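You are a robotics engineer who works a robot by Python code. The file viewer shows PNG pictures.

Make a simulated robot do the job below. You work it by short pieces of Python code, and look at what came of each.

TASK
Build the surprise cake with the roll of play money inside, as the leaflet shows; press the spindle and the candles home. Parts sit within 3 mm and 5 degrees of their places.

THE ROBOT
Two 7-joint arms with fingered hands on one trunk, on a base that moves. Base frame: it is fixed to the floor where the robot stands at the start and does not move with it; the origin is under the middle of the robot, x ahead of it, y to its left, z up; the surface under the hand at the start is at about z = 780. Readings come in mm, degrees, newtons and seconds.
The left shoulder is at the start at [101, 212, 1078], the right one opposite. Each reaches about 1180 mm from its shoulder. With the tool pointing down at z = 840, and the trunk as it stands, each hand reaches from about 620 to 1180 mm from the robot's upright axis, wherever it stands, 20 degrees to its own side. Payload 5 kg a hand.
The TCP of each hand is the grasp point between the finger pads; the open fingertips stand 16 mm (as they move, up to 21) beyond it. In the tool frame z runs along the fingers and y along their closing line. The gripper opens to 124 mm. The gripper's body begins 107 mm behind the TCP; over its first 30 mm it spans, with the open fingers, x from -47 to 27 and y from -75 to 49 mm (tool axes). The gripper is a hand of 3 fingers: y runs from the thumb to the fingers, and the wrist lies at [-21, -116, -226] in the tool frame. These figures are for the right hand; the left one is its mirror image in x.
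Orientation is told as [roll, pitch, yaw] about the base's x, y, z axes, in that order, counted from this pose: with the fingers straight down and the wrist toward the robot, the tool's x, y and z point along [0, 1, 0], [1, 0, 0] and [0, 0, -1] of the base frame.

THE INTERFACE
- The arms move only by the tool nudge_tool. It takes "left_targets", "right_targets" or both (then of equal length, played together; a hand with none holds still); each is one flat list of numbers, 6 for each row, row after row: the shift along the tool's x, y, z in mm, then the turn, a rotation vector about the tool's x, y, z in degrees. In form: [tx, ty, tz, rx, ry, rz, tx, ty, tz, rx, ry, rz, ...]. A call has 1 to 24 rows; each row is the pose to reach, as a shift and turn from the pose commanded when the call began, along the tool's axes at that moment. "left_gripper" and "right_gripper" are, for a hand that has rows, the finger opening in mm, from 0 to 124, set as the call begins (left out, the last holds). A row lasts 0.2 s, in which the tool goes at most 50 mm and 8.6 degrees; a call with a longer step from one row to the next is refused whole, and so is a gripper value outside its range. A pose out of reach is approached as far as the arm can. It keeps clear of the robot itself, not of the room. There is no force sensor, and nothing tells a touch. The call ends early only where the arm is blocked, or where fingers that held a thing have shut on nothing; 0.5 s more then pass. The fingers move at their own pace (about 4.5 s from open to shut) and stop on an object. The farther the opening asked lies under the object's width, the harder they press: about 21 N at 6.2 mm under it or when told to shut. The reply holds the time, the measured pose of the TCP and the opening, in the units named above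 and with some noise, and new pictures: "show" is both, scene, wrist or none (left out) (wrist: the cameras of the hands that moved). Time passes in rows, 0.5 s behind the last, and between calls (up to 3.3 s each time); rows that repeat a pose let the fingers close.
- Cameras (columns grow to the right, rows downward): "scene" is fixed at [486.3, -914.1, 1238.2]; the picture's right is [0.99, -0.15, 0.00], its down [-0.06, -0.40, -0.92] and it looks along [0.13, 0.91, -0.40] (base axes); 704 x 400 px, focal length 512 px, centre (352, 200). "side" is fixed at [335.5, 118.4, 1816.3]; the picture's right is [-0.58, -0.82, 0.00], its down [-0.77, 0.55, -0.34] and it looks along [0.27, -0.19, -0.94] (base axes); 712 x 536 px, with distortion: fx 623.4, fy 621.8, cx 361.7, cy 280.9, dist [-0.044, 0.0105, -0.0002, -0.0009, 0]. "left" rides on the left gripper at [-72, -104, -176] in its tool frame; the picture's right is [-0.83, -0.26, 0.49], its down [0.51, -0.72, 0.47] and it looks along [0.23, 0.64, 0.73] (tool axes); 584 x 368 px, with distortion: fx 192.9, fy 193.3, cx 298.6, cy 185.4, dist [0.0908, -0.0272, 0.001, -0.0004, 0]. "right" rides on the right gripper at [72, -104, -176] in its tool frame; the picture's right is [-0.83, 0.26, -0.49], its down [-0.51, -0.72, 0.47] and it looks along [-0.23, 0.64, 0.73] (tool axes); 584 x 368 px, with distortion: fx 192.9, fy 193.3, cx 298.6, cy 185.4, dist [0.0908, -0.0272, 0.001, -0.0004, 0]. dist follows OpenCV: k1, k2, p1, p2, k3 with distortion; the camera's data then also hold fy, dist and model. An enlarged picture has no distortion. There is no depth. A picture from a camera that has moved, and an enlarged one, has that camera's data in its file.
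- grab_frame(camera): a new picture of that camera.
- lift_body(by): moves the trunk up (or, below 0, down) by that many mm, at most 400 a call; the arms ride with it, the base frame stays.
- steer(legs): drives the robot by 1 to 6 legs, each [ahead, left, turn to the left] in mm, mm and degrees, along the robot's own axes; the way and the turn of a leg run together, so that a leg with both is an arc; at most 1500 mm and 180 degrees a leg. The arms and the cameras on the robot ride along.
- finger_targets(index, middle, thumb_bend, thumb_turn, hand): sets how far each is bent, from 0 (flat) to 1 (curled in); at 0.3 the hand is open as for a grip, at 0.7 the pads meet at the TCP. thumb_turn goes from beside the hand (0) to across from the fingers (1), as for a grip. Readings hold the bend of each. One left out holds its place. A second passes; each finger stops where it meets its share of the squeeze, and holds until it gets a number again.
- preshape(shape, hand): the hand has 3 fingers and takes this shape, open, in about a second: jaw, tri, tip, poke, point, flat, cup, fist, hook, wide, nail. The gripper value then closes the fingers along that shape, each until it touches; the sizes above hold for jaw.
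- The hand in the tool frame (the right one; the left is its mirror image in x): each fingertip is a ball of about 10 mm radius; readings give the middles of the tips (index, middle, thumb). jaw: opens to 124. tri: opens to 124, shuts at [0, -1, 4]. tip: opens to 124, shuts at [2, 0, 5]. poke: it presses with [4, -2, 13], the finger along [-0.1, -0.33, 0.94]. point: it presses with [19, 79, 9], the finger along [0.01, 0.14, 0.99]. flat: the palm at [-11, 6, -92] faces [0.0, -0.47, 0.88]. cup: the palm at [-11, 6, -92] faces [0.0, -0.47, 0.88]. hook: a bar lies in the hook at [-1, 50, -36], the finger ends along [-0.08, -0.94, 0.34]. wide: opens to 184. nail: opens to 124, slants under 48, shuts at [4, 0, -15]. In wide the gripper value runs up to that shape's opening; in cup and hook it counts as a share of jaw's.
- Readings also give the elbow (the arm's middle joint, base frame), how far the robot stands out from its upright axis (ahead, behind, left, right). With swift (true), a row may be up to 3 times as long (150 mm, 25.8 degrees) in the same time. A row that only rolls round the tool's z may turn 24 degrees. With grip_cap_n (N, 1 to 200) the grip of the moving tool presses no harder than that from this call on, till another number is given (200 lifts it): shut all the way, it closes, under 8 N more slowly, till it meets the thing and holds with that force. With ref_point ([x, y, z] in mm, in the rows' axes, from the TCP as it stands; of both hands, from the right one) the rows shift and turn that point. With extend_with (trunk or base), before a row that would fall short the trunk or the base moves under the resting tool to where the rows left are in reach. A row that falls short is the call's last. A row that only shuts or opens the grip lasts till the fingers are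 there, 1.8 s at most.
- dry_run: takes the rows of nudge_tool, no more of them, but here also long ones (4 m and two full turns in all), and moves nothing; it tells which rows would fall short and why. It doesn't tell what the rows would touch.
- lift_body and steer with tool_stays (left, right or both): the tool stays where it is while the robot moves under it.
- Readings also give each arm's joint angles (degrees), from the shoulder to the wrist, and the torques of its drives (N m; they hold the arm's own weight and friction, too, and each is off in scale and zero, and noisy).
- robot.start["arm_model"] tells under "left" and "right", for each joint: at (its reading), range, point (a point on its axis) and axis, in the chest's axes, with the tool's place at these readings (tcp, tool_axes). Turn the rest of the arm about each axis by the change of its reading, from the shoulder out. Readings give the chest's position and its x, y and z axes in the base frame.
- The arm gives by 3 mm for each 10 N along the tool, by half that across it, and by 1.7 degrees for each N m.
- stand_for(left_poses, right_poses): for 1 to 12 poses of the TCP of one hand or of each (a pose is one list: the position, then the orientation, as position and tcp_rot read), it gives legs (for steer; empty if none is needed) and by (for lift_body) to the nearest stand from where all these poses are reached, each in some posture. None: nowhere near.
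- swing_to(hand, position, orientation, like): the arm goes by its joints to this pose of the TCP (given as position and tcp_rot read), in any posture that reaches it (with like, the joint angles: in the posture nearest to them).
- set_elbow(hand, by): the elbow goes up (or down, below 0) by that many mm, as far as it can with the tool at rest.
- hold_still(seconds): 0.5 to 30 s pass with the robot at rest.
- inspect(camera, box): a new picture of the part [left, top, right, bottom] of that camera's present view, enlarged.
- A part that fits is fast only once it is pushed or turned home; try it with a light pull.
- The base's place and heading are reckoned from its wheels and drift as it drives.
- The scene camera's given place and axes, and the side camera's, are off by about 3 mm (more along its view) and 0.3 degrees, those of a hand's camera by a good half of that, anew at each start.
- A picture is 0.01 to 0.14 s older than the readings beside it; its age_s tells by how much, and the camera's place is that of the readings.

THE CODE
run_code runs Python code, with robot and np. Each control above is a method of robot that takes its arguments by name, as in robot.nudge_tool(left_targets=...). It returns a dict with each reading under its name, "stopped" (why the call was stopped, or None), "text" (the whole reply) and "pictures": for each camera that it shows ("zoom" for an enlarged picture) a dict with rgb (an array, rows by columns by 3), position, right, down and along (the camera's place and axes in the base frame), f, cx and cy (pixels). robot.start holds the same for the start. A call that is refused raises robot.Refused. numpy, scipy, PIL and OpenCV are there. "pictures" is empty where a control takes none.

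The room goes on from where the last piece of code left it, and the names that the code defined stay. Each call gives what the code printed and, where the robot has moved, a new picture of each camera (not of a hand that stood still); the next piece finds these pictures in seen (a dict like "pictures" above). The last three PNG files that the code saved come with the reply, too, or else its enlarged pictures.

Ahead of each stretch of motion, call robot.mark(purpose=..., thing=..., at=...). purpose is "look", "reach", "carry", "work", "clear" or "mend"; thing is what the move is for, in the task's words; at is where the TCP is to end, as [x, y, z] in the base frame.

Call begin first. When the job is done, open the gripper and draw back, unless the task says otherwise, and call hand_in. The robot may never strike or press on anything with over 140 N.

Request:
begin()

```text
The code runs in /workdir/runs/start0.
t: 0.0
left_position: [801.3, 181.1, 1090.1]
left_tcp_rot: [0.0, 0.1, 0.0]
left_width: 123.7
left_shape: jaw
left_bend: [0.3, 0.3, 0.3, 0.97]
left_fingertips: [[-9.2, 70.2, 3.9], [15.8, 71.3, 4.7], [-0.4, -73.0, 1.9]]
left_joint angles: [109.1, 29.9, -31.9, 102.5, 46.0, -115.2, 37.8]
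left_joint torques: [39.72, 1.83, 11.7, 1.77, -0.41, 1.25, 0.07]
left_elbow: [515.7, 433.4, 978.8]
right_position: [572.7, -389.6, 1081.5]
right_tcp_rot: [0.0, 0.0, 0.0]
right_width: 123.5
right_shape: jaw
right_bend: [0.3, 0.3, 0.3, 0.97]
right_fingertips: [[9.1, 71.3, 3.9], [-15.7, 71.9, 5.2], [0.2, -72.1, 1.4]]
right_joint angles: [47.1, 105.1, 14.8, 128.0, 93.2, -71.9, 42.9]
right_joint torques: [17.53, 31.14, 16.23, -7.48, -0.71, 1.03, 0.08]
right_elbow: [110.1, -671.3, 1213.7]
trunk travel left (down, up): [-266.0, 297.0]
robot x, y, heading: [-3.8, -2.4, 0.1]
stands out: [898.0, 298.0, 527.0, 763.0]
chest position: [85.9, 0.4, 1089.5]
chest axes: [[0.8029, 0.0, -0.5961], [0.0, 1.0, 0.0], [0.5961, 0.0, 0.8029]]
at 0 s; pictures: scene, right, left, side
```

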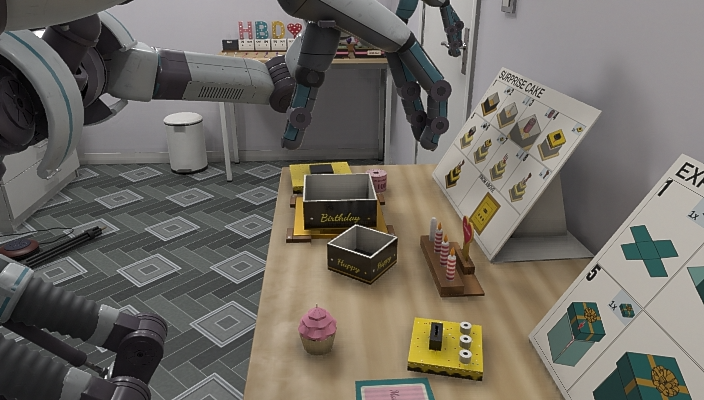

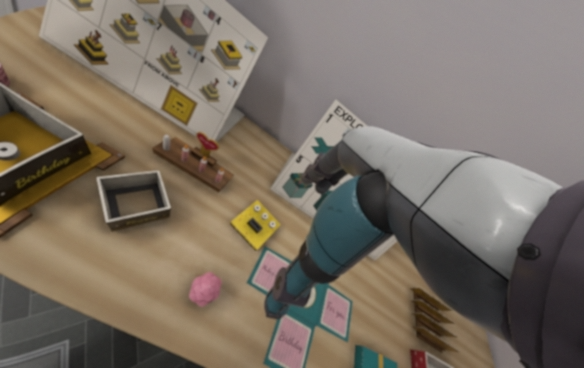

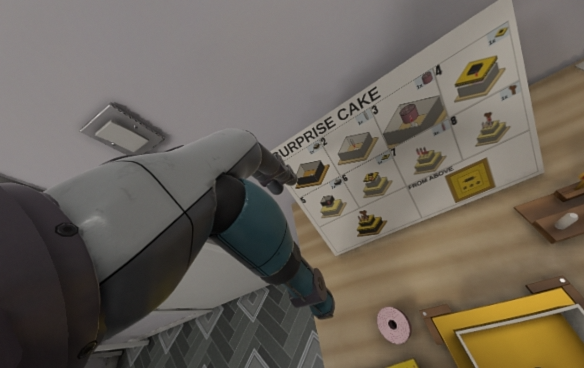

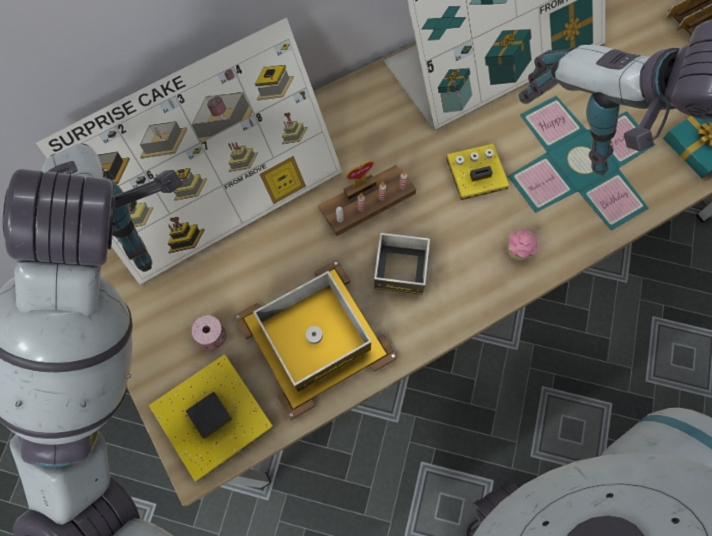

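```python
from PIL import Image
import cv2, json
print(robot.start.keys())
print(robot.start['arm_model'])
def zoom(cam, box, name):
    r = robot.inspect(camera=cam, box=box)
    p = r['pictures']['zoom']
    Image.fromarray(p['rgb']).save(name)
    print(name, p['rgb'].shape, {k:v for k,v in p.items() if k!='rgb'})
    return p
z1=zoom('left',[270,0,550,260],'a.png')
z2=zoom('side',[30,10,350,290],'b.png')
z3=zoom('scene',[425,60,610,265],'c.png')
```

```text
dict_keys(['stopped', 'text', 't', 'left_position', 'left_tcp_rot', 'left_width', 'left_shape', 'left_bend', 'left_fingertips', 'left_joint angles', 'left_joint torques', 'left_elbow', 'right_position', 'right_tcp_rot', 'right_width', 'right_shape', 'right_bend', 'right_fingertips', 'right_joint angles', 'right_joint torques', 'right_elbow', 'trunk travel left (down, up)', 'robot x, y, heading', 'stands out', 'chest position', 'chest axes', 'pictures', 'arm_model'])
{'left': {'at': [109.08, 29.89, -31.88, 102.54, 46.01, -115.17, 37.83], 'range': [[-66.0, 170.0], [-23.0, 147.0], [-147.0, 147.0], [2.0, 144.0], [-164.0, 164.0], [-115.0, 115.0], [-172.0, 172.0]], 'point': [[20.0, 127.9, 0.0], [20.0, 211.7, 0.0], [137.6, 283.2, 40.7], [410.9, 433.7, 167.5], [410.3, 369.1, 298.2], [348.5, 202.4, 540.2], [401.2, 202.4, 524.7]], 'axis': [[0.0, -1.0, 0.0], [-0.3269, 0.0, 0.9451], [-0.8194, -0.4983, -0.2834], [0.5726, -0.7362, -0.3608], [0.206, 0.5552, -0.8058], [-0.1733, -0.7898, -0.5884], [-0.9593, 0.0, 0.2825]], 'slides': [False, False, False, False, False, False, False], 'tcp': [575.9, 181.1, 428.1], 'tool_axes': [[0.0, 1.0, 0.0001], [0.8029, -0.0001, 0.5961], [0.5961, 0.0, -0.8029]]}, 'right': {'at': [47.06, 105.1, 14.77, 127.98, 93.21, -71.94, 42.87], 'range': [[-66.0, 170.0], [-23.0, 147.0], [-147.0, 147.0], [2.0, 144.0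], [-164.0, 164.0], [-115.0, 115.0], [-172.0, 172.0]], 'point': [[20.0, -128.0, 0.0], [20.0, -211.7, 0.0], [-7.4, -350.3, 25.5], [-54.1, -671.2, 116.4], [21.0, -605.7, 222.8], [169.5, -411.6, 397.3], [222.2, -411.6, 381.8]], 'axis': [[0.0, -1.0, 0.0], [-0.6812, 0.0, -0.7321], [-0.1908, -0.9655, 0.1775], [-0.8571, 0.252, 0.4492], [0.4945, 0.6465, 0.581], [0.1918, -0.7331, 0.6525], [0.9593, -0.0003, -0.2824]], 'slides': [False, False, False, False, False, False, False], 'tcp': [396.9, -390.3, 285.3], 'tool_axes': [[0.0004, 1.0, 0.0002], [0.8029, -0.0005, 0.5962], [0.5962, -0.0001, -0.8029]]}}
a.png (372, 584, 3) {'position': array([ 697. ,  107.7, 1265.5]), 'right': array([-0.2622, -0.8309, -0.4907]), 'down': array([-0.7217,  0.5065, -0.4719]), 'along': array([ 0.6407,  0.2304, -0.7324]), 'f': 288.6, 'cx': 135.7, 'cy': 262.4, 'age_s': 0.047}
b.png (539, 712, 3) {'position': array([ 335.5,  118.4, 1816.3]), 'right': array([-0.5791, -0.8153,  0.    ]), 'down': array([-0.7677,  0.5453, -0.3366]), 'along': array([ 0.2744, -0.1949, -0.9416]), 'f': 1175.4, 'cx': 685.1, 'cy': 521.2, 'age_s': 0.053}
c.png (400, 704, 3) {'position': array([ 486.3, -914.1, 1238.2]), 'right': array([ 0.9893, -0.1458,  0.    ]), 'down': array([-0.0586, -0.3977, -0.9157]), 'along': array([ 0.1335,  0.9059, -0.402 ]), 'f': 998.6, 'cx': 29.1, 'cy': 273.2, 'age_s': 0.03}
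at 0 s; pictures: a.png, b.png, c.png
```

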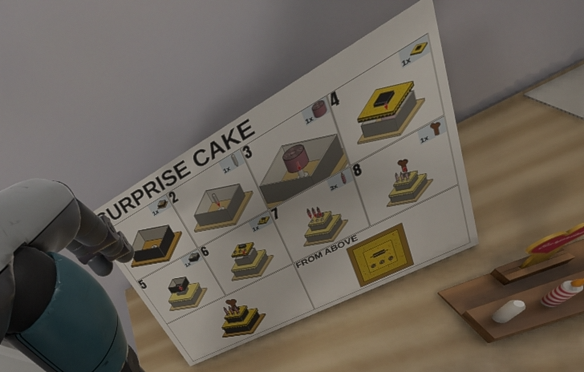

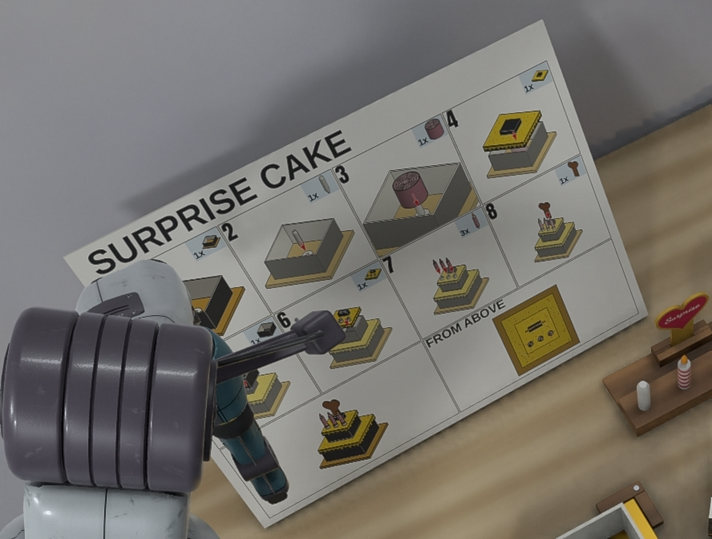

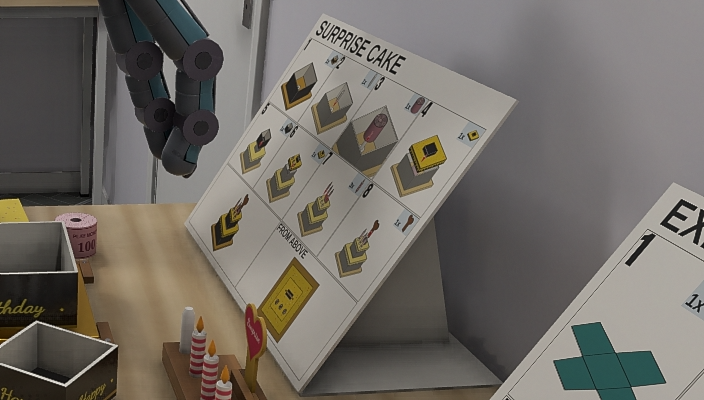

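```python
z1=zoom('left',[285,120,385,200],'a.png')
z2=zoom('left',[375,60,475,150],'b.png')
z3=zoom('left',[435,20,535,110],'c.png')
```

```text
a.png (372, 584, 3) {'position': array([ 697. ,  107.7, 1265.5]), 'right': array([-0.2622, -0.8309, -0.4907]), 'down': array([-0.7217,  0.5065, -0.4719]), 'along': array([ 0.6407,  0.2304, -0.7324]), 'f': 906.7, 'cx': 124.1, 'cy': 303.7, 'age_s': 0.047}
b.png (372, 584, 3) {'position': array([ 697. ,  107.7, 1265.5]), 'right': array([-0.2622, -0.8309, -0.4907]), 'down': array([-0.7217,  0.5065, -0.4719]), 'along': array([ 0.6407,  0.2304, -0.7324]), 'f': 827.2, 'cx': -225.0, 'cy': 516.6, 'age_s': 0.047}
c.png (372, 584, 3) {'position': array([ 697. ,  107.7, 1265.5]), 'right': array([-0.2622, -0.8309, -0.4907]), 'down': array([-0.7217,  0.5065, -0.4719]), 'along': array([ 0.6407,  0.2304, -0.7324]), 'f': 846.0, 'cx': -473.5, 'cy': 680.9, 'age_s': 0.047}
at 0 s; pictures: a.png, b.png, c.png
```

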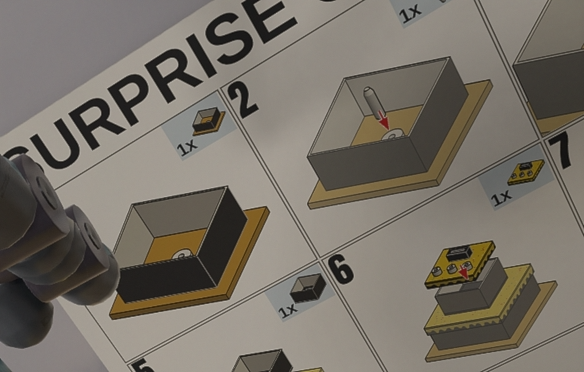

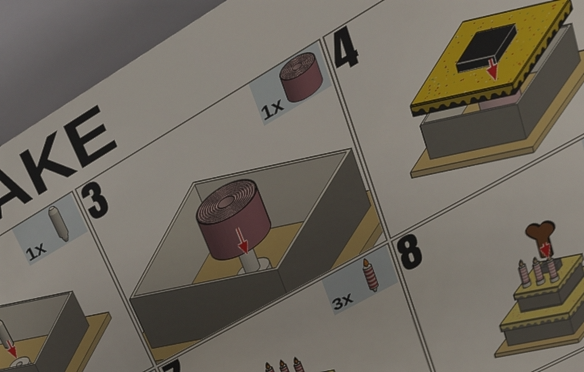

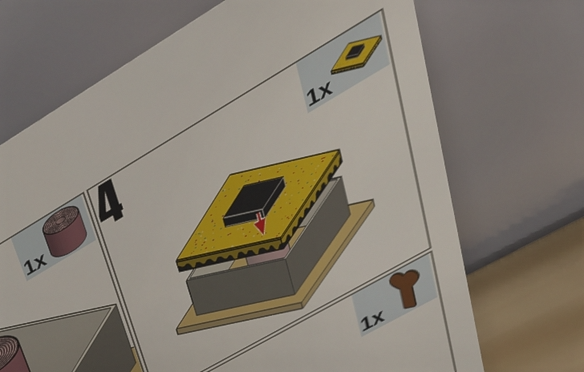

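```python
z1=zoom('left',[305,160,405,240],'a.png')
z2=zoom('left',[405,95,525,185],'b.png')
z3=zoom('side',[240,135,335,215],'c.png')
```

```text
a.png (372, 584, 3) {'position': array([ 697. ,  107.7, 1265.5]), 'right': array([-0.2622, -0.8309, -0.4907]), 'down': array([-0.7217,  0.5065, -0.4719]), 'along': array([ 0.6407,  0.2304, -0.7324]), 'f': 903.8, 'cx': 33.5, 'cy': 118.6, 'age_s': 0.047}
b.png (372, 584, 3) {'position': array([ 697. ,  107.7, 1265.5]), 'right': array([-0.2622, -0.8309, -0.4907]), 'down': array([-0.7217,  0.5065, -0.4719]), 'along': array([ 0.6407,  0.2304, -0.7324]), 'f': 828.0, 'cx': -383.2, 'cy': 373.9, 'age_s': 0.047}
c.png (539, 712, 3) {'position': array([ 335.5,  118.4, 1816.3]), 'right': array([-0.5791, -0.8153,  0.    ]), 'down': array([-0.7677,  0.5453, -0.3366]), 'along': array([ 0.2744, -0.1949, -0.9416]), 'f': 4163.7, 'cx': 852.7, 'cy': 980.3, 'age_s': 0.053}
at 0 s; pictures: a.png, b.png, c.png
```

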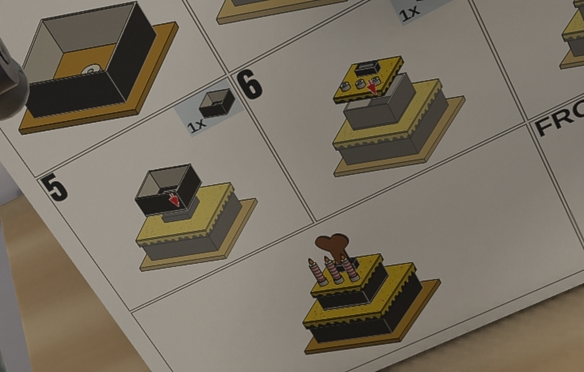

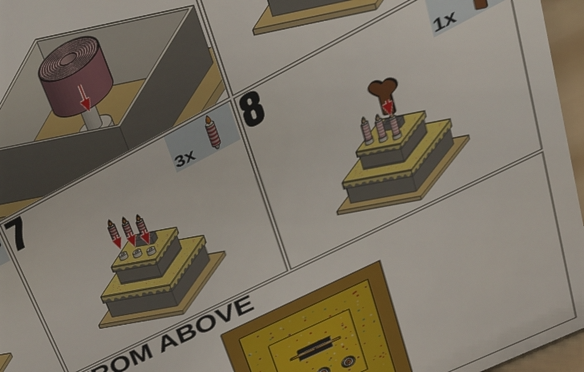

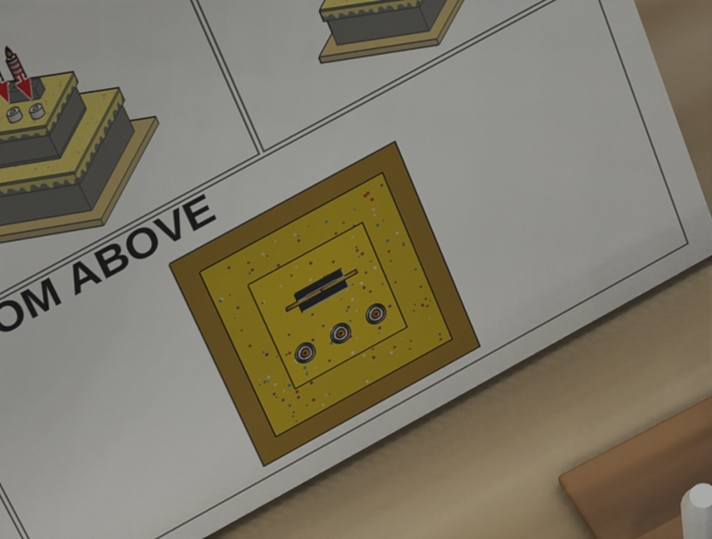

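```python
z1=zoom('side',[225,255,405,425],'a.png')
z2=zoom('side',[310,150,430,240],'b.png')
z3=zoom('side',[140,305,290,490],'c.png')
```

```text
a.png (539, 712, 3) {'position': array([ 335.5,  118.4, 1816.3]), 'right': array([-0.5791, -0.8153,  0.    ]), 'down': array([-0.7677,  0.5453, -0.3366]), 'along': array([ 0.2744, -0.1949, -0.9416]), 'f': 1963.5, 'cx': 503.5, 'cy': 81.8, 'age_s': 0.053}
b.png (539, 712, 3) {'position': array([ 335.5,  118.4, 1816.3]), 'right': array([-0.5791, -0.8153,  0.    ]), 'down': array([-0.7677,  0.5453, -0.3366]), 'along': array([ 0.2744, -0.1949, -0.9416]), 'f': 3690.3, 'cx': 306.2, 'cy': 780.0, 'age_s': 0.053}
c.png (539, 712, 3) {'position': array([ 335.5,  118.4, 1816.3]), 'right': array([-0.5791, -0.8153,  0.    ]), 'down': array([-0.7677,  0.5453, -0.3366]), 'along': array([ 0.2744, -0.1949, -0.9416]), 'f': 1791.2, 'cx': 780.3, 'cy': -69.6, 'age_s': 0.053}
at 0 s; pictures: a.png, b.png, c.png
```

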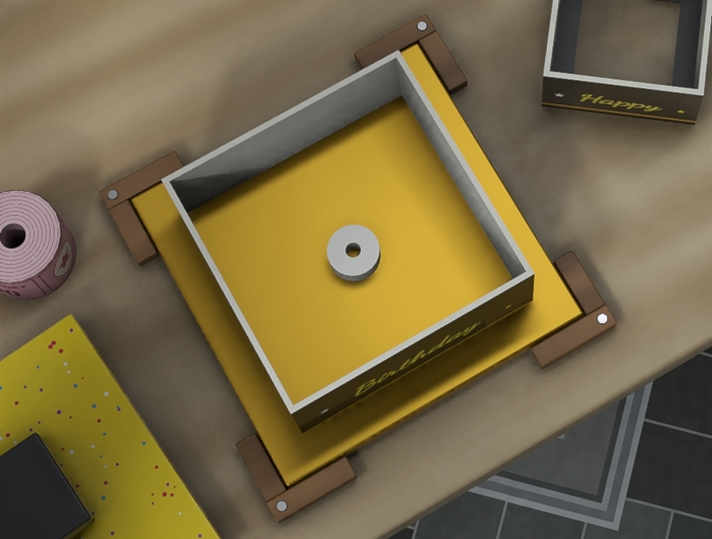

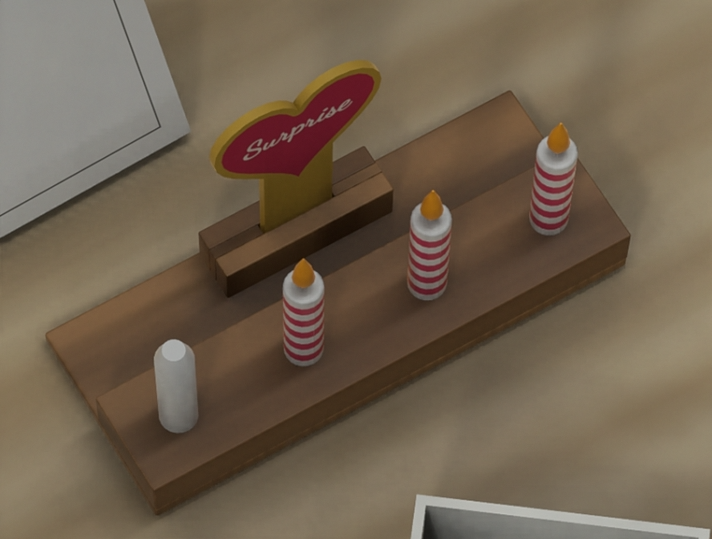

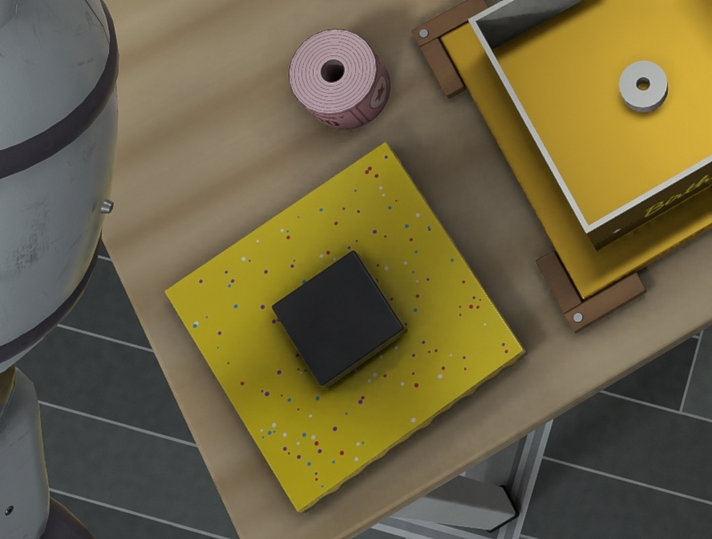

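```python
z4=zoom('scene',[275,150,405,250],'a.png')
z5=zoom('scene',[400,205,510,305],'b.png')
z6=zoom('scene',[390,305,500,390],'c.png')
```

```text
a.png (400, 704, 3) {'position': array([ 486.3, -914.1, 1238.2]), 'right': array([ 0.9893, -0.1458,  0.    ]), 'down': array([-0.0586, -0.3977, -0.9157]), 'along': array([ 0.1335,  0.9059, -0.402 ]), 'f': 2047.1, 'cx': 400.0, 'cy': 200.0, 'age_s': 0.03}
b.png (400, 704, 3) {'position': array([ 486.3, -914.1, 1238.2]), 'right': array([ 0.9893, -0.1458,  0.    ]), 'down': array([-0.0586, -0.3977, -0.9157]), 'along': array([ 0.1335,  0.9059, -0.402 ]), 'f': 2047.1, 'cx': -60.0, 'cy': -20.0, 'age_s': 0.03}
c.png (400, 704, 3) {'position': array([ 486.3, -914.1, 1238.2]), 'right': array([ 0.9893, -0.1458,  0.    ]), 'down': array([-0.0586, -0.3977, -0.9157]), 'along': array([ 0.1335,  0.9059, -0.402 ]), 'f': 2408.4, 'cx': -85.6, 'cy': -494.1, 'age_s': 0.03}
at 0 s; pictures: a.png, b.png, c.png
```

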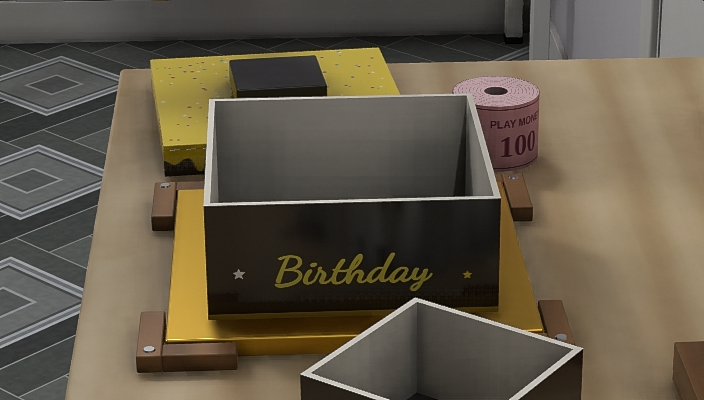

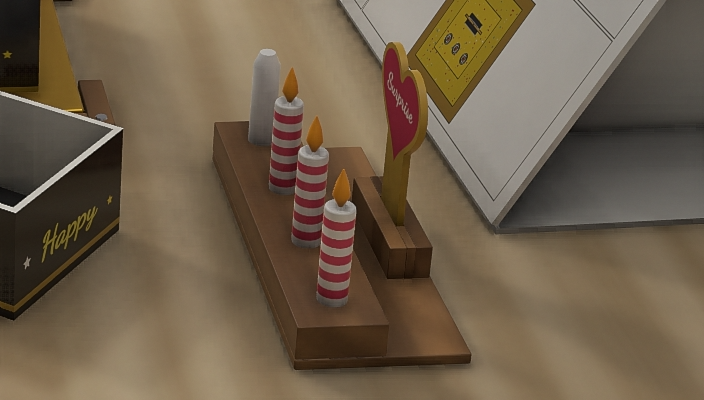

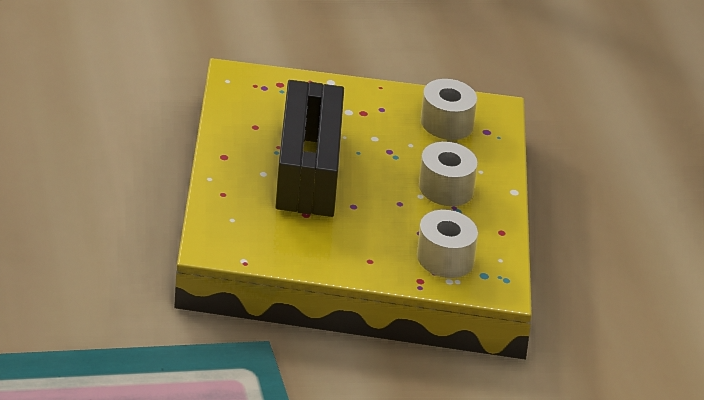

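```python
z7=zoom('side',[360,220,450,305],'a.png')
z8=zoom('side',[435,130,525,210],'b.png')
z9=zoom('scene',[315,215,410,295],'c.png')
```

```text
a.png (539, 712, 3) {'position': array([ 335.5,  118.4, 1816.3]), 'right': array([-0.5791, -0.8153,  0.    ]), 'down': array([-0.7677,  0.5453, -0.3366]), 'along': array([ 0.2744, -0.1949, -0.9416]), 'f': 3936.8, 'cx': 82.2, 'cy': 386.0, 'age_s': 0.053}
b.png (539, 712, 3) {'position': array([ 335.5,  118.4, 1816.3]), 'right': array([-0.5791, -0.8153,  0.    ]), 'down': array([-0.7677,  0.5453, -0.3366]), 'along': array([ 0.2744, -0.1949, -0.9416]), 'f': 4150.4, 'cx': -435.7, 'cy': 1012.7, 'age_s': 0.053}
c.png (400, 704, 3) {'position': array([ 486.3, -914.1, 1238.2]), 'right': array([ 0.9893, -0.1458,  0.    ]), 'down': array([-0.0586, -0.3977, -0.9157]), 'along': array([ 0.1335,  0.9059, -0.402 ]), 'f': 2558.9, 'cx': 299.5, 'cy': -75.0, 'age_s': 0.03}
at 0 s; pictures: a.png, b.png, c.png
```

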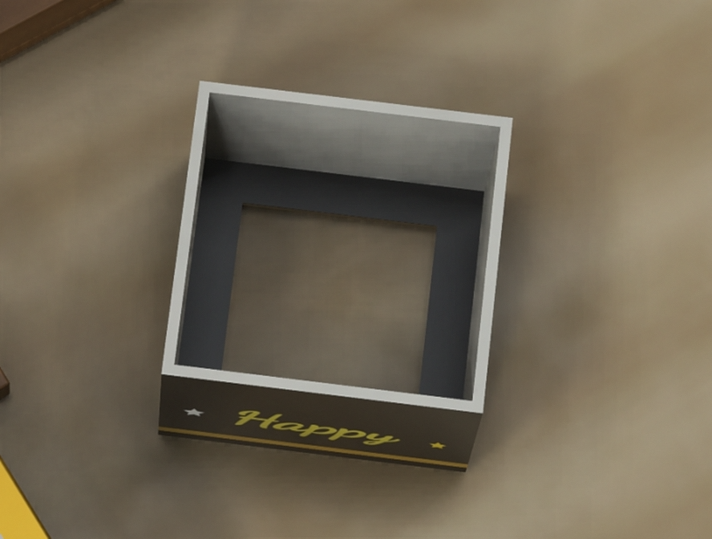

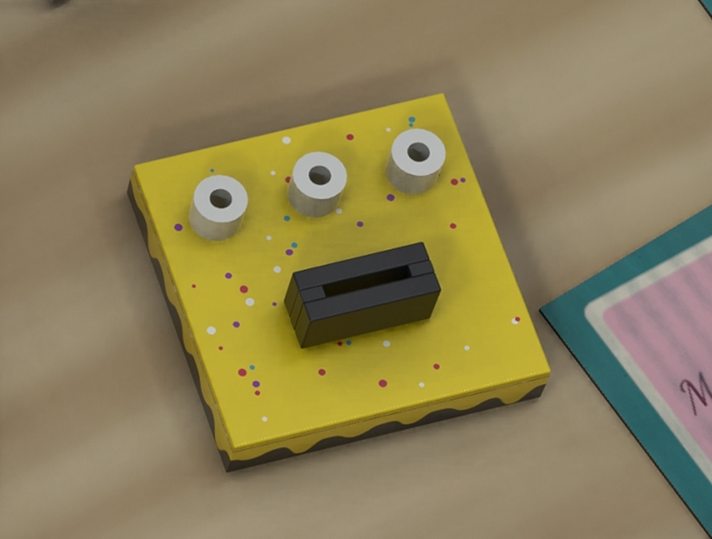

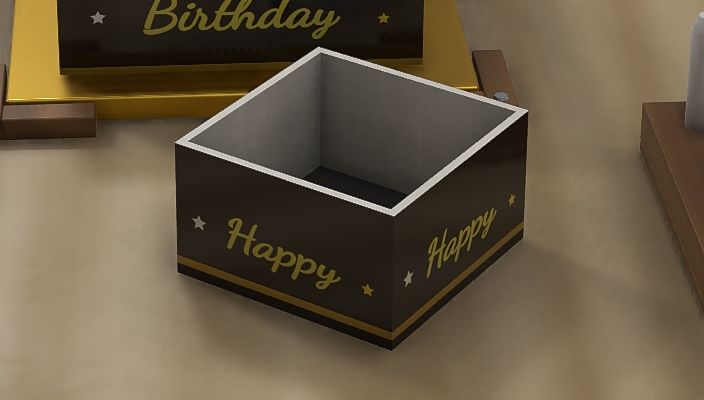

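```python
np.set_printoptions(precision=2, suppress=True, linewidth=150)
from scipy.spatial.transform import Rotation as Rot
from scipy.optimize import least_squares
def ray(p,uv):
    u,v=uv
    if 'dist' in p and p['dist'] is not None:
        K=np.array([[p['f'],0,p['cx']],[0,p.get('fy',p['f']),p['cy']],[0,0,1]])
        x,y=cv2.undistortPoints(np.array([[[u,v]]],float),K,np.array(p['dist'],float))[0,0]
    else:
        x=(u-p['cx'])/p['f']; y=(v-p['cy'])/p['f']
    d=np.array(p['along'])+x*np.array(p['right'])+y*np.array(p['down'])
    return np.array(p['position'],float), d/np.linalg.norm(d)
def tri(*obs):
    A=np.zeros((3,3));b=np.zeros(3);rs=[]
    for p,uv in obs:
        o,d=ray(p,uv);M=np.eye(3)-np.outer(d,d);A+=M;b+=M@o;rs.append((o,d))
    X=np.linalg.solve(A,b)
    return X,[round(float(np.linalg.norm(np.cross(X-o,d))),2) for o,d in rs]
def onz(p,uv,z):
    o,d=ray(p,uv);return o+d*(z-o[2])/d[2]
def proj(p,X):
    X=np.atleast_2d(X)-np.array(p['position'])
    z=X@np.array(p['along']);x=X@np.array(p['right'])/z;y=X@np.array(p['down'])/z
    if 'dist' in p and p['dist'] is not None:
        k1,k2,p1,p2,k3=p['dist'];r2=x*x+y*y;s=1+k1*r2+k2*r2**2+k3*r2**3
        x,y=x*s+2*p1*x*y+p2*(r2+2*x*x), y*s+p1*(r2+2*y*y)+2*p2*x*y
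    return np.stack([p['cx']+p['f']*x,p['cy']+p.get('fy',p['f'])*y],1)
C={
'box++':[(z1,(163,181)),(z4,(472,94))],
'box+-':[(z1,(398,51)),(z4,(500,198))],
'box--':[(z1,(534,272)),(z4,(204,205))],
'box-+':[(z1,(293,413)),(z4,(209,99))],
'rolltop':[(z3,(332,70)),(z4,(496,90))],
'lid++':[(z3,(165,292)),(z4,(380,48))],
'lid-+':[(z3,(300,511)),(z4,(151,59))],
'lid--':[(z3,(523,351)),(z4,(162,147))],
'boss++':[(z3,(272,307)),(z4,(317,55))],
'boss-+':[(z3,(323,387)),(z4,(230,60))],
'spin':[(z2,(174,349)),(z5,(268,52))],
'c1':[(z2,(304,257)),(z5,(293,66))],
'c2':[(z2,(433,189)),(z5,(317,115))],
'c3':[(z2,(561,122)),(z5,(344,168))],
'w1':[(z7,(200,81)),(z9,(528,111))],
'w2':[(z7,(513,118)),(z9,(394,216))],
'w3':[(z7,(483,412)),(z9,(175,143))],
'w4':[(z7,(162,373)),(z9,(321,47))],
's++':[(z8,(134,165)),(z6,(523,98))],
's+-':[(z8,(443,93)),(z6,(531,314))],
's--':[(z8,(550,371)),(z6,(177,264))],
's-+':[(z8,(233,447)),(z6,(211,58))],
'h1':[(z8,(221,198)),(z6,(450,95))],
'h2':[(z8,(320,175)),(z6,(449,159))],
'h3':[(z8,(419,152)),(z6,(449,228))],
}
for k,v in C.items(): print(k,*tri(*v))
print({k:v for k,v in robot.start['pictures']['side'].items() if k!='rgb'})
print({k:v for k,v in robot.start['pictures']['right'].items() if k!='rgb'})
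```

```text
box++ [673.65  92.27 850.97] [0.23, 0.23]
box+- [662.33 -46.11 851.15] [0.48, 0.48]
box-- [523.96 -34.85 851.55] [0.71, 0.71]
box-+ [534.75 103.39 851.75] [0.71, 0.71]
rolltop [703.35 171.48 822.5 ] [1.22, 1.22]
lid++ [655.14 314.88 800.25] [0.72, 0.72]
lid-+ [509.31 311.97 801.42] [0.85, 0.85]
lid-- [510.79 168.39 799.62] [1.32, 1.32]
boss++ [609.44 267.94 814.38] [0.5, 0.5]
boss-+ [555.94 266.86 814.29] [0.5, 0.5]
spin [ 749.04 -128.3   845.52] [0.44, 0.44]
c1 [ 745.52 -172.18  860.08] [0.24, 0.24]
c2 [ 741.9  -215.84  859.73] [0.31, 0.31]
c3 [ 738.21 -259.6   859.78] [0.15, 0.15]
w1 [ 675.8  -163.03  830.98] [0.36, 0.36]
w2 [ 617.79 -226.1   831.08] [0.07, 0.07]
w3 [ 554.82 -167.98  830.88] [0.31, 0.31]
w4 [ 613.3  -104.97  831.08] [0.01, 0.01]
s++ [ 746.54 -370.37  796.11] [0.04, 0.04]
s+- [ 714.6  -456.22  796.32] [0.37, 0.37]
s-- [ 628.91 -424.05  795.87] [0.24, 0.24]
s-+ [ 661.13 -338.02  795.76] [0.07, 0.07]
h1 [ 720.2  -378.7   806.39] [0.05, 0.05]
h2 [ 710.05 -405.75  806.41] [0.13, 0.13]
h3 [ 700.   -432.91  806.5 ] [0.36, 0.36]
{'position': array([ 335.5,  118.4, 1816.3]), 'right': array([-0.58, -0.82,  0.  ]), 'down': array([-0.77,  0.55, -0.34]), 'along': array([ 0.27, -0.19, -0.94]), 'f': 623.4, 'cx': 361.7, 'cy': 280.9, 'fy': 621.8, 'dist': array([-0.04,  0.01, -0.  , -0.  ,  0.  ]), 'model': 'radial', 'age_s': 0.053}
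{'position': array([ 470.3, -317.1, 1257.9]), 'right': array([ 0.26, -0.83,  0.49]), 'down': array([-0.72, -0.51, -0.47]), 'along': array([ 0.64, -0.23, -0.73]), 'f': 192.9, 'cx': 298.6, 'cy': 185.4, 'fy': 193.3, 'dist': array([ 0.09, -0.03,  0.  , -0.  ,  0.  ]), 'model': 'radial', 'age_s': 0.051}
at 0 s; pictures: none, as the robot has not moved
```

```python
h1=zoom('scene',[260,30,480,160],'a.png')
h2=zoom('right',[240,110,440,330],'b.png')
h3=zoom('side',[505,30,685,185],'c.png')
```

```text
a.png (400, 704, 3) {'position': array([ 486.3, -914.1, 1238.2]), 'right': array([ 0.99, -0.15,  0.  ]), 'down': array([-0.06, -0.4 , -0.92]), 'along': array([ 0.13,  0.91, -0.4 ]), 'f': 1574.7, 'cx': 296.6, 'cy': 523.1, 'age_s': 0.03}
b.png (372, 584, 3) {'position': array([ 470.3, -317.1, 1257.9]), 'right': array([ 0.26, -0.83,  0.49]), 'down': array([-0.72, -0.51, -0.47]), 'along': array([ 0.64, -0.23, -0.73]), 'f': 338.0, 'cx': 223.6, 'cy': 129.9, 'age_s': 0.051}
c.png (539, 712, 3) {'position': array([ 335.5,  118.4, 1816.3]), 'right': array([-0.58, -0.82,  0.  ]), 'down': array([-0.77,  0.55, -0.34]), 'along': array([ 0.27, -0.19, -0.94]), 'f': 2103.1, 'cx': -442.9, 'cy': 864.3, 'age_s': 0.053}
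at 0 s; pictures: a.png, b.png, c.png
```

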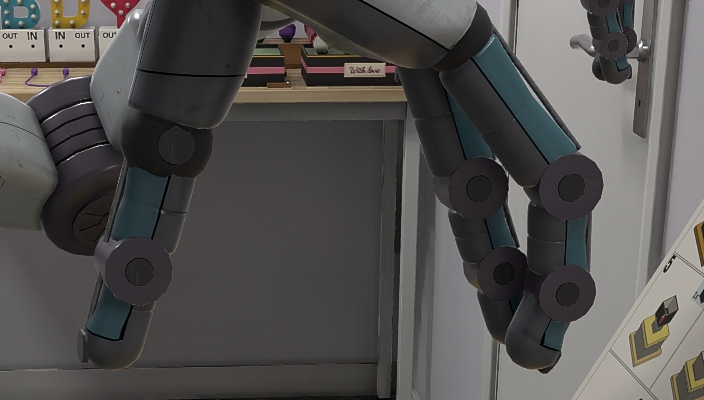

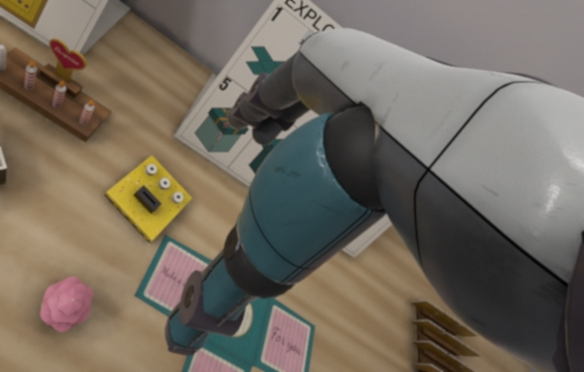

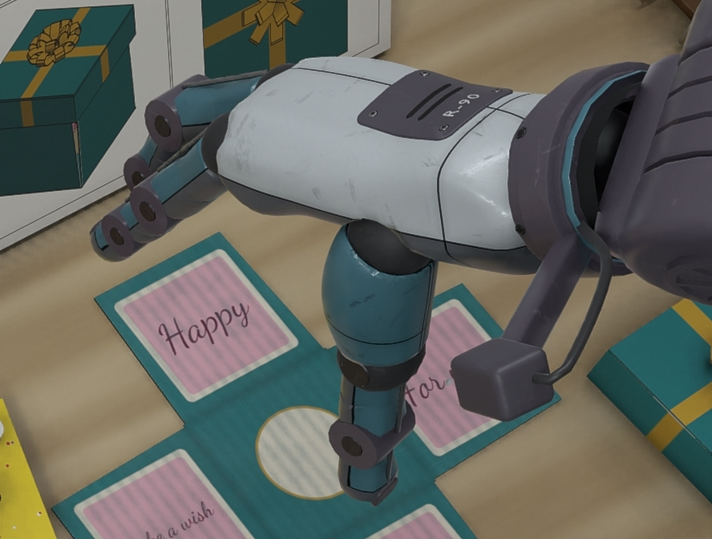

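```python
S0=robot.start['pictures']
def zoomat(cam,X,half=None,name=None,p=None,mag=6):
    p=p or S0[cam]
    u,v=proj(p,X)[0]
    H,W=p['rgb'].shape[:2]
    hw=W/mag/2;hh=H/mag/2
    u=min(max(u,hw),W-hw);v=min(max(v,hh),H-hh)
    r=robot.inspect(camera=cam,box=[float(u-hw),float(v-hh),float(u+hw),float(v+hh)])
    q=r['pictures']['zoom']
    if name: Image.fromarray(q['rgb']).save(name)
    return q
a=zoomat('scene',[749,-128,825],name='a.png',mag=10)
b=zoomat('side',[598.7,28.7,800],name='b.png',mag=14)
c=zoomat('side',[703,171,815],name='c.png',mag=12)
for q in (a,b,c): print(q['f'],q['cx'],q['cy'])
```

```text
5117.8 -462.0 -82.0
8723.0 1016.7 -490.3
7407.0 2189.1 -330.2
at 0 s; pictures: a.png, b.png, c.png
```

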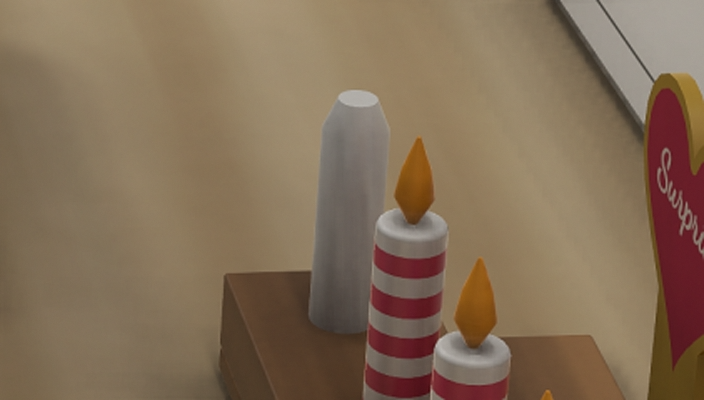

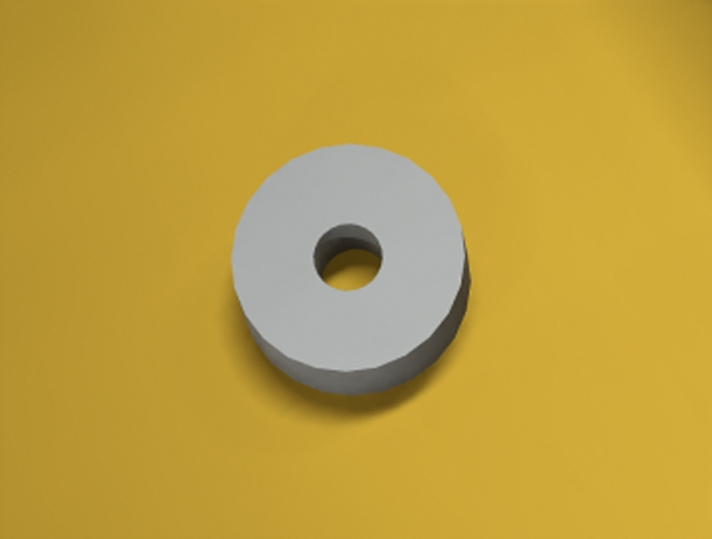

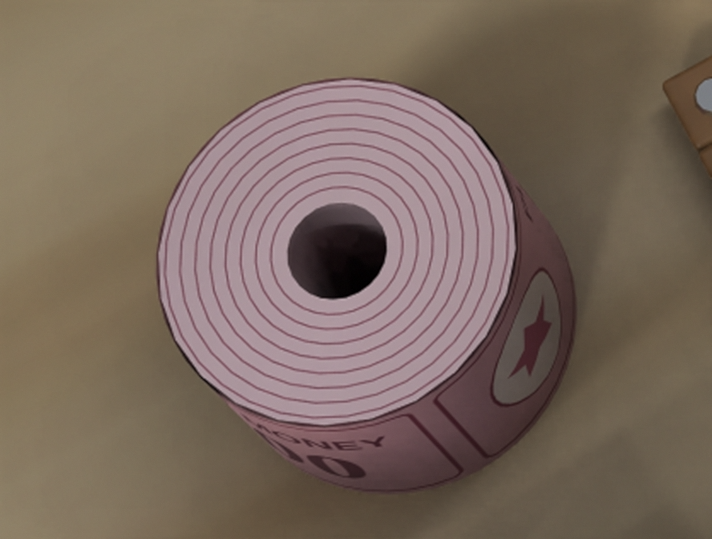

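```python
C2={
'rack top -x,-y':[(z2,(629,236)),(z5,(297,327))],
'rack top -x,+y':[(z2,(155,487)),(z5,(215,123))],
'rack base +x,-y':[(z2,(512,91)),(z5,(471,354))],
'rack foot -x,-y':[(z2,(626,264)),(z5,(294,369))],
'slot blk -x,-y':[(z2,(393,188)),(z5,(389,248))],
'slot blk +x,-y':[(z2,(366,147)),(z5,(432,247))],
'wall foot w3':[(z7,(466,471)),(z9,(178,272))],
'slid foot --':[(z8,(540,396)),(z6,(175,307))],
'blk -x,-y':[(z8,(440,288)),(z6,(279,163))],
'blk +x,-y':[(z8,(423,242)),(z6,(337,169))],
'blk +x,+y':[(z8,(293,273)),(z6,(344,86))],
'blk -x,+y':[(z8,(309,320)),(z6,(288,80))],
'box foot --':[(z1,(533,301)),(z4,(208,320))],
'board --':[(z1,(582,313)),(z4,(166,341))],
'lid foot --':[(z3,(526,360)),(z4,(164,177))],
}
for k,v in C2.items(): print(k,*tri(*v))
for z in (795,800,805): print(onz(b,(348,257),z))
AM=robot.start['arm_model']
def fk_chest(hand,q,links=False):
    m=AM[hand];R=np.eye(3);t=np.zeros(3);pts=[]
    for i in range(7):
        ax=np.array(m['axis'][i]);ax=ax/np.linalg.norm(ax);p=np.array(m['point'][i])
        pts.append(R@p+t)
        Ri=Rot.from_rotvec(ax*np.radians(q[i]-m['at'][i])).as_matrix()
        t=R@(p-Ri@p)+t;R=R@Ri
    P=R@np.array(m['tcp'])+t;A=R@np.array(m['tool_axes']).T
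    return (P,A,np.array(pts)) if links else (P,A)
R0=np.array([[0,1,0],[1,0,0],[0,0,-1.]]).T
def Rof(rpy): return Rot.from_euler('xyz',rpy,degrees=True).as_matrix()@R0
def rpyof(R): return Rot.from_matrix(R@R0.T).as_euler('xyz',degrees=True)
st=robot.start
Rc=np.array(st['chest axes']).T;pc=np.array(st['chest position'])
for h in ('left','right'):
    P,A,pts=fk_chest(h,st[h+'_joint angles'],True);print(Rc@P+pc,rpyof(Rc@A));print(pts@Rc.T+pc)
Lp=[[703,171,815,0,0,0],[599,29,840,0,0,0],[599,29,920,0,0,0],[583,241,815,0,0,0],[599,29,880,0,0,-5]]
Rp=[[749,-128,835,0,0,0],[599,29,840,0,0,0],[599,29,920,0,0,0],[615,-165,820,0,0,47],[599,29,900,0,0,-5],[688,-397,800,0,0,-110],[599,29,920,0,0,85],[738,-260,840,0,0,0],[575,29,980,0,0,0]]
print(robot.stand_for(left_poses=Lp))
print(robot.stand_for(right_poses=Rp))
```

```text
rack top -x,-y [ 718.81 -276.08  801.  ] [0.17, 0.17]
rack top -x,+y [ 733.08 -108.68  801.31] [0.74, 0.74]
rack base +x,-y [ 787.39 -282.71  786.27] [0.09, 0.09]
rack foot -x,-y [ 718.69 -276.71  782.21] [0.09, 0.09]
slot blk -x,-y [ 773.79 -226.19  801.59] [0.58, 0.58]
slot blk +x,-y [ 790.98 -227.97  801.37] [0.04, 0.04]
wall foot w3 [ 554.85 -168.06  781.23] [0.3, 0.3]
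slid foot -- [ 628.77 -424.37  781.49] [0.39, 0.39]
blk -x,-y [ 661.07 -407.26  812.1 ] [0.05, 0.05]
blk +x,-y [ 675.24 -412.51  812.43] [0.4, 0.4]
blk +x,+y [ 688.47 -377.47  812.02] [0.33, 0.33]
blk -x,+y [ 674.15 -371.93  811.73] [0.14, 0.14]
box foot -- [523.39 -34.74 791.22] [0.53, 0.53]
board -- [502.84 -52.31 790.62] [0.79, 0.79]
lid foot -- [510.09 170.73 779.94] [0.27, 0.27]
[601.79  28.23 795.  ]
[600.48  28.67 800.  ]
[599.18  29.11 805.  ]
[ 803.58  181.83 1089.89] [0.05 0.04 0.02]
[[ 101.96  128.3  1077.58]
 [ 101.96  212.1  1077.58]
 [ 220.64  283.62 1040.2 ]
 [ 515.66  434.16  979.2 ]
 [ 593.16  369.59 1084.46]
 [ 687.96  202.9  1315.54]
 [ 721.    202.95 1271.66]]
[ 574.7  -389.61 1082.55] [ 0.02 -0.1  -0.01]
[[ 101.96 -127.6  1077.58]
 [ 101.96 -211.3  1077.58]
 [  95.13 -349.9  1114.38]
 [ 111.75 -670.8  1215.23]
 [ 235.39 -605.23 1256.02]
 [ 458.5  -411.03 1307.82]
 [ 491.65 -411.   1264.02]]
{'stopped': None, 'text': 'legs: []\nby: 0.0', 'legs': [], 'by': 0.0, 'pictures': {}}
{'stopped': None, 'text': 'legs: []\nby: 0.0', 'legs': [], 'by': 0.0, 'pictures': {}}
at 0 s; pictures: scene, side
```

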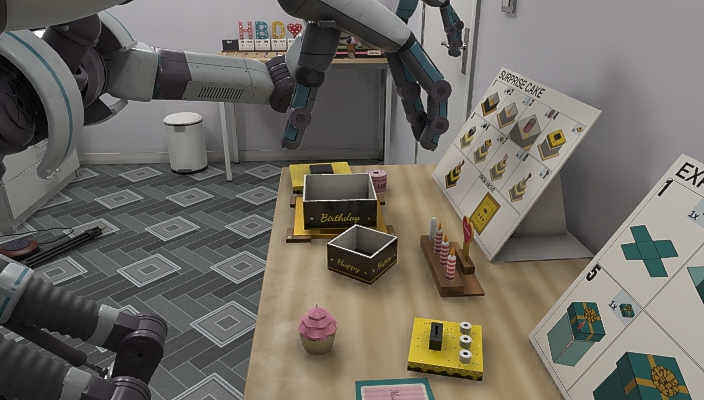

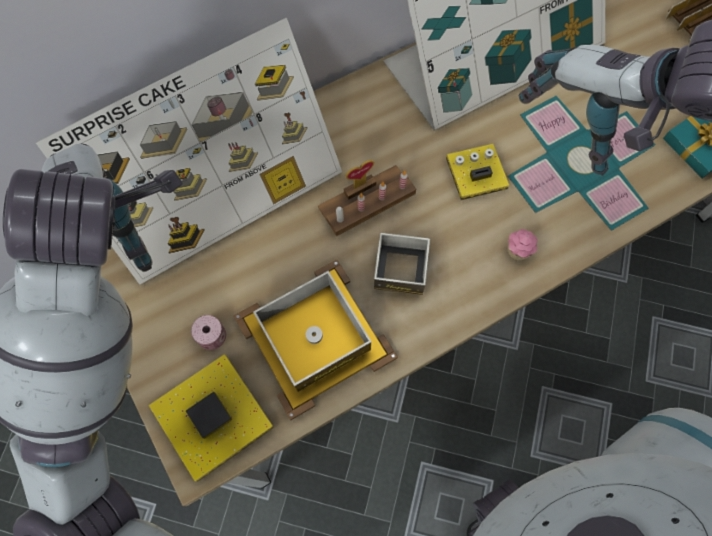

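```python
last=dict(robot.start)
def tips(hand,r=None):
    r=r or last
    R=Rof(r[hand+'_tcp_rot']);return np.array(r[hand+'_position'])+np.array(r[hand+'_fingertips'])@R.T
def overlay(p,balls=(),pts=(),lines=(),name=None,rad=10):
    im=p['rgb'].copy()
    for B in balls:
        u,v=proj(p,B)[0];z=(B-p['position'])@p['along']
        d=B-p['position'];d/=np.linalg.norm(d);e1=np.cross(d,[0.3,0.2,1]);e1/=np.linalg.norm(e1);e2=np.cross(d,e1)
        cs=proj(p,[B+rad*(np.cos(t)*e1+np.sin(t)*e2) for t in np.linspace(0,2*np.pi,40)])
        cv2.polylines(im,[np.round(cs*16).astype(np.int32)],True,(0,255,0),1,cv2.LINE_AA,4)
    for X in pts:
        u,v=proj(p,X)[0];cv2.drawMarker(im,(int(round(u)),int(round(v))),(255,0,0),cv2.MARKER_CROSS,9,1)
    for L in lines:
        cv2.polylines(im,[np.round(proj(p,L)*16).astype(np.int32)],False,(0,255,255),1,cv2.LINE_AA,4)
    if name: Image.fromarray(im).save(name)
    return im
overlay(h1,tips('right'),name='a.png');overlay(h3,tips('right'),name='b.png')
q=zoomat('scene',tips('left').mean(0),mag=4);overlay(q,tips('left'),name='c.png')
cmd={h:[np.array(st[h+'_position'],float),Rof([0,0,0])] for h in ('left','right')}
def rows_of(hand,poses,base=None):
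    P0,Rr=base or cmd[hand];out=[]
    for P,R in poses:
        out+=list(Rr.T@(np.array(P,float)-P0))+list(Rot.from_matrix(Rr.T@R).as_rotvec(degrees=True))
    return [float(x) for x in out]
def Y(yaw): return Rof([0,0,yaw])
def dry(hand,poses):
    r=robot.dry_run(**{hand+'_targets':rows_of(hand,poses)});print(r['text']);return r
r=dry('right',[([749,-128,900],Y(55)),([749,-128,835],Y(55)),([749,-128,920],Y(55)),([599,29,920],Y(65)),([599,29,835],Y(65)),([599,29,920],Y(65)),([615,-165,900],Y(47)),([615,-165,820],Y(47))])
print(r.keys())
```

```text
every row is in reach
right fingertips at the last pose, as now bent (base frame): [[658.0, -108.0, 816.0], [677.0, -124.0, 815.0], [567.0, -218.0, 818.0]]
dict_keys(['stopped', 'text', 'every row is in reach', 'right fingertips at the last pose, as now bent (base frame)', 'pictures'])
at 0 s; pictures: scene, side, a.png, b.png, c.png
```

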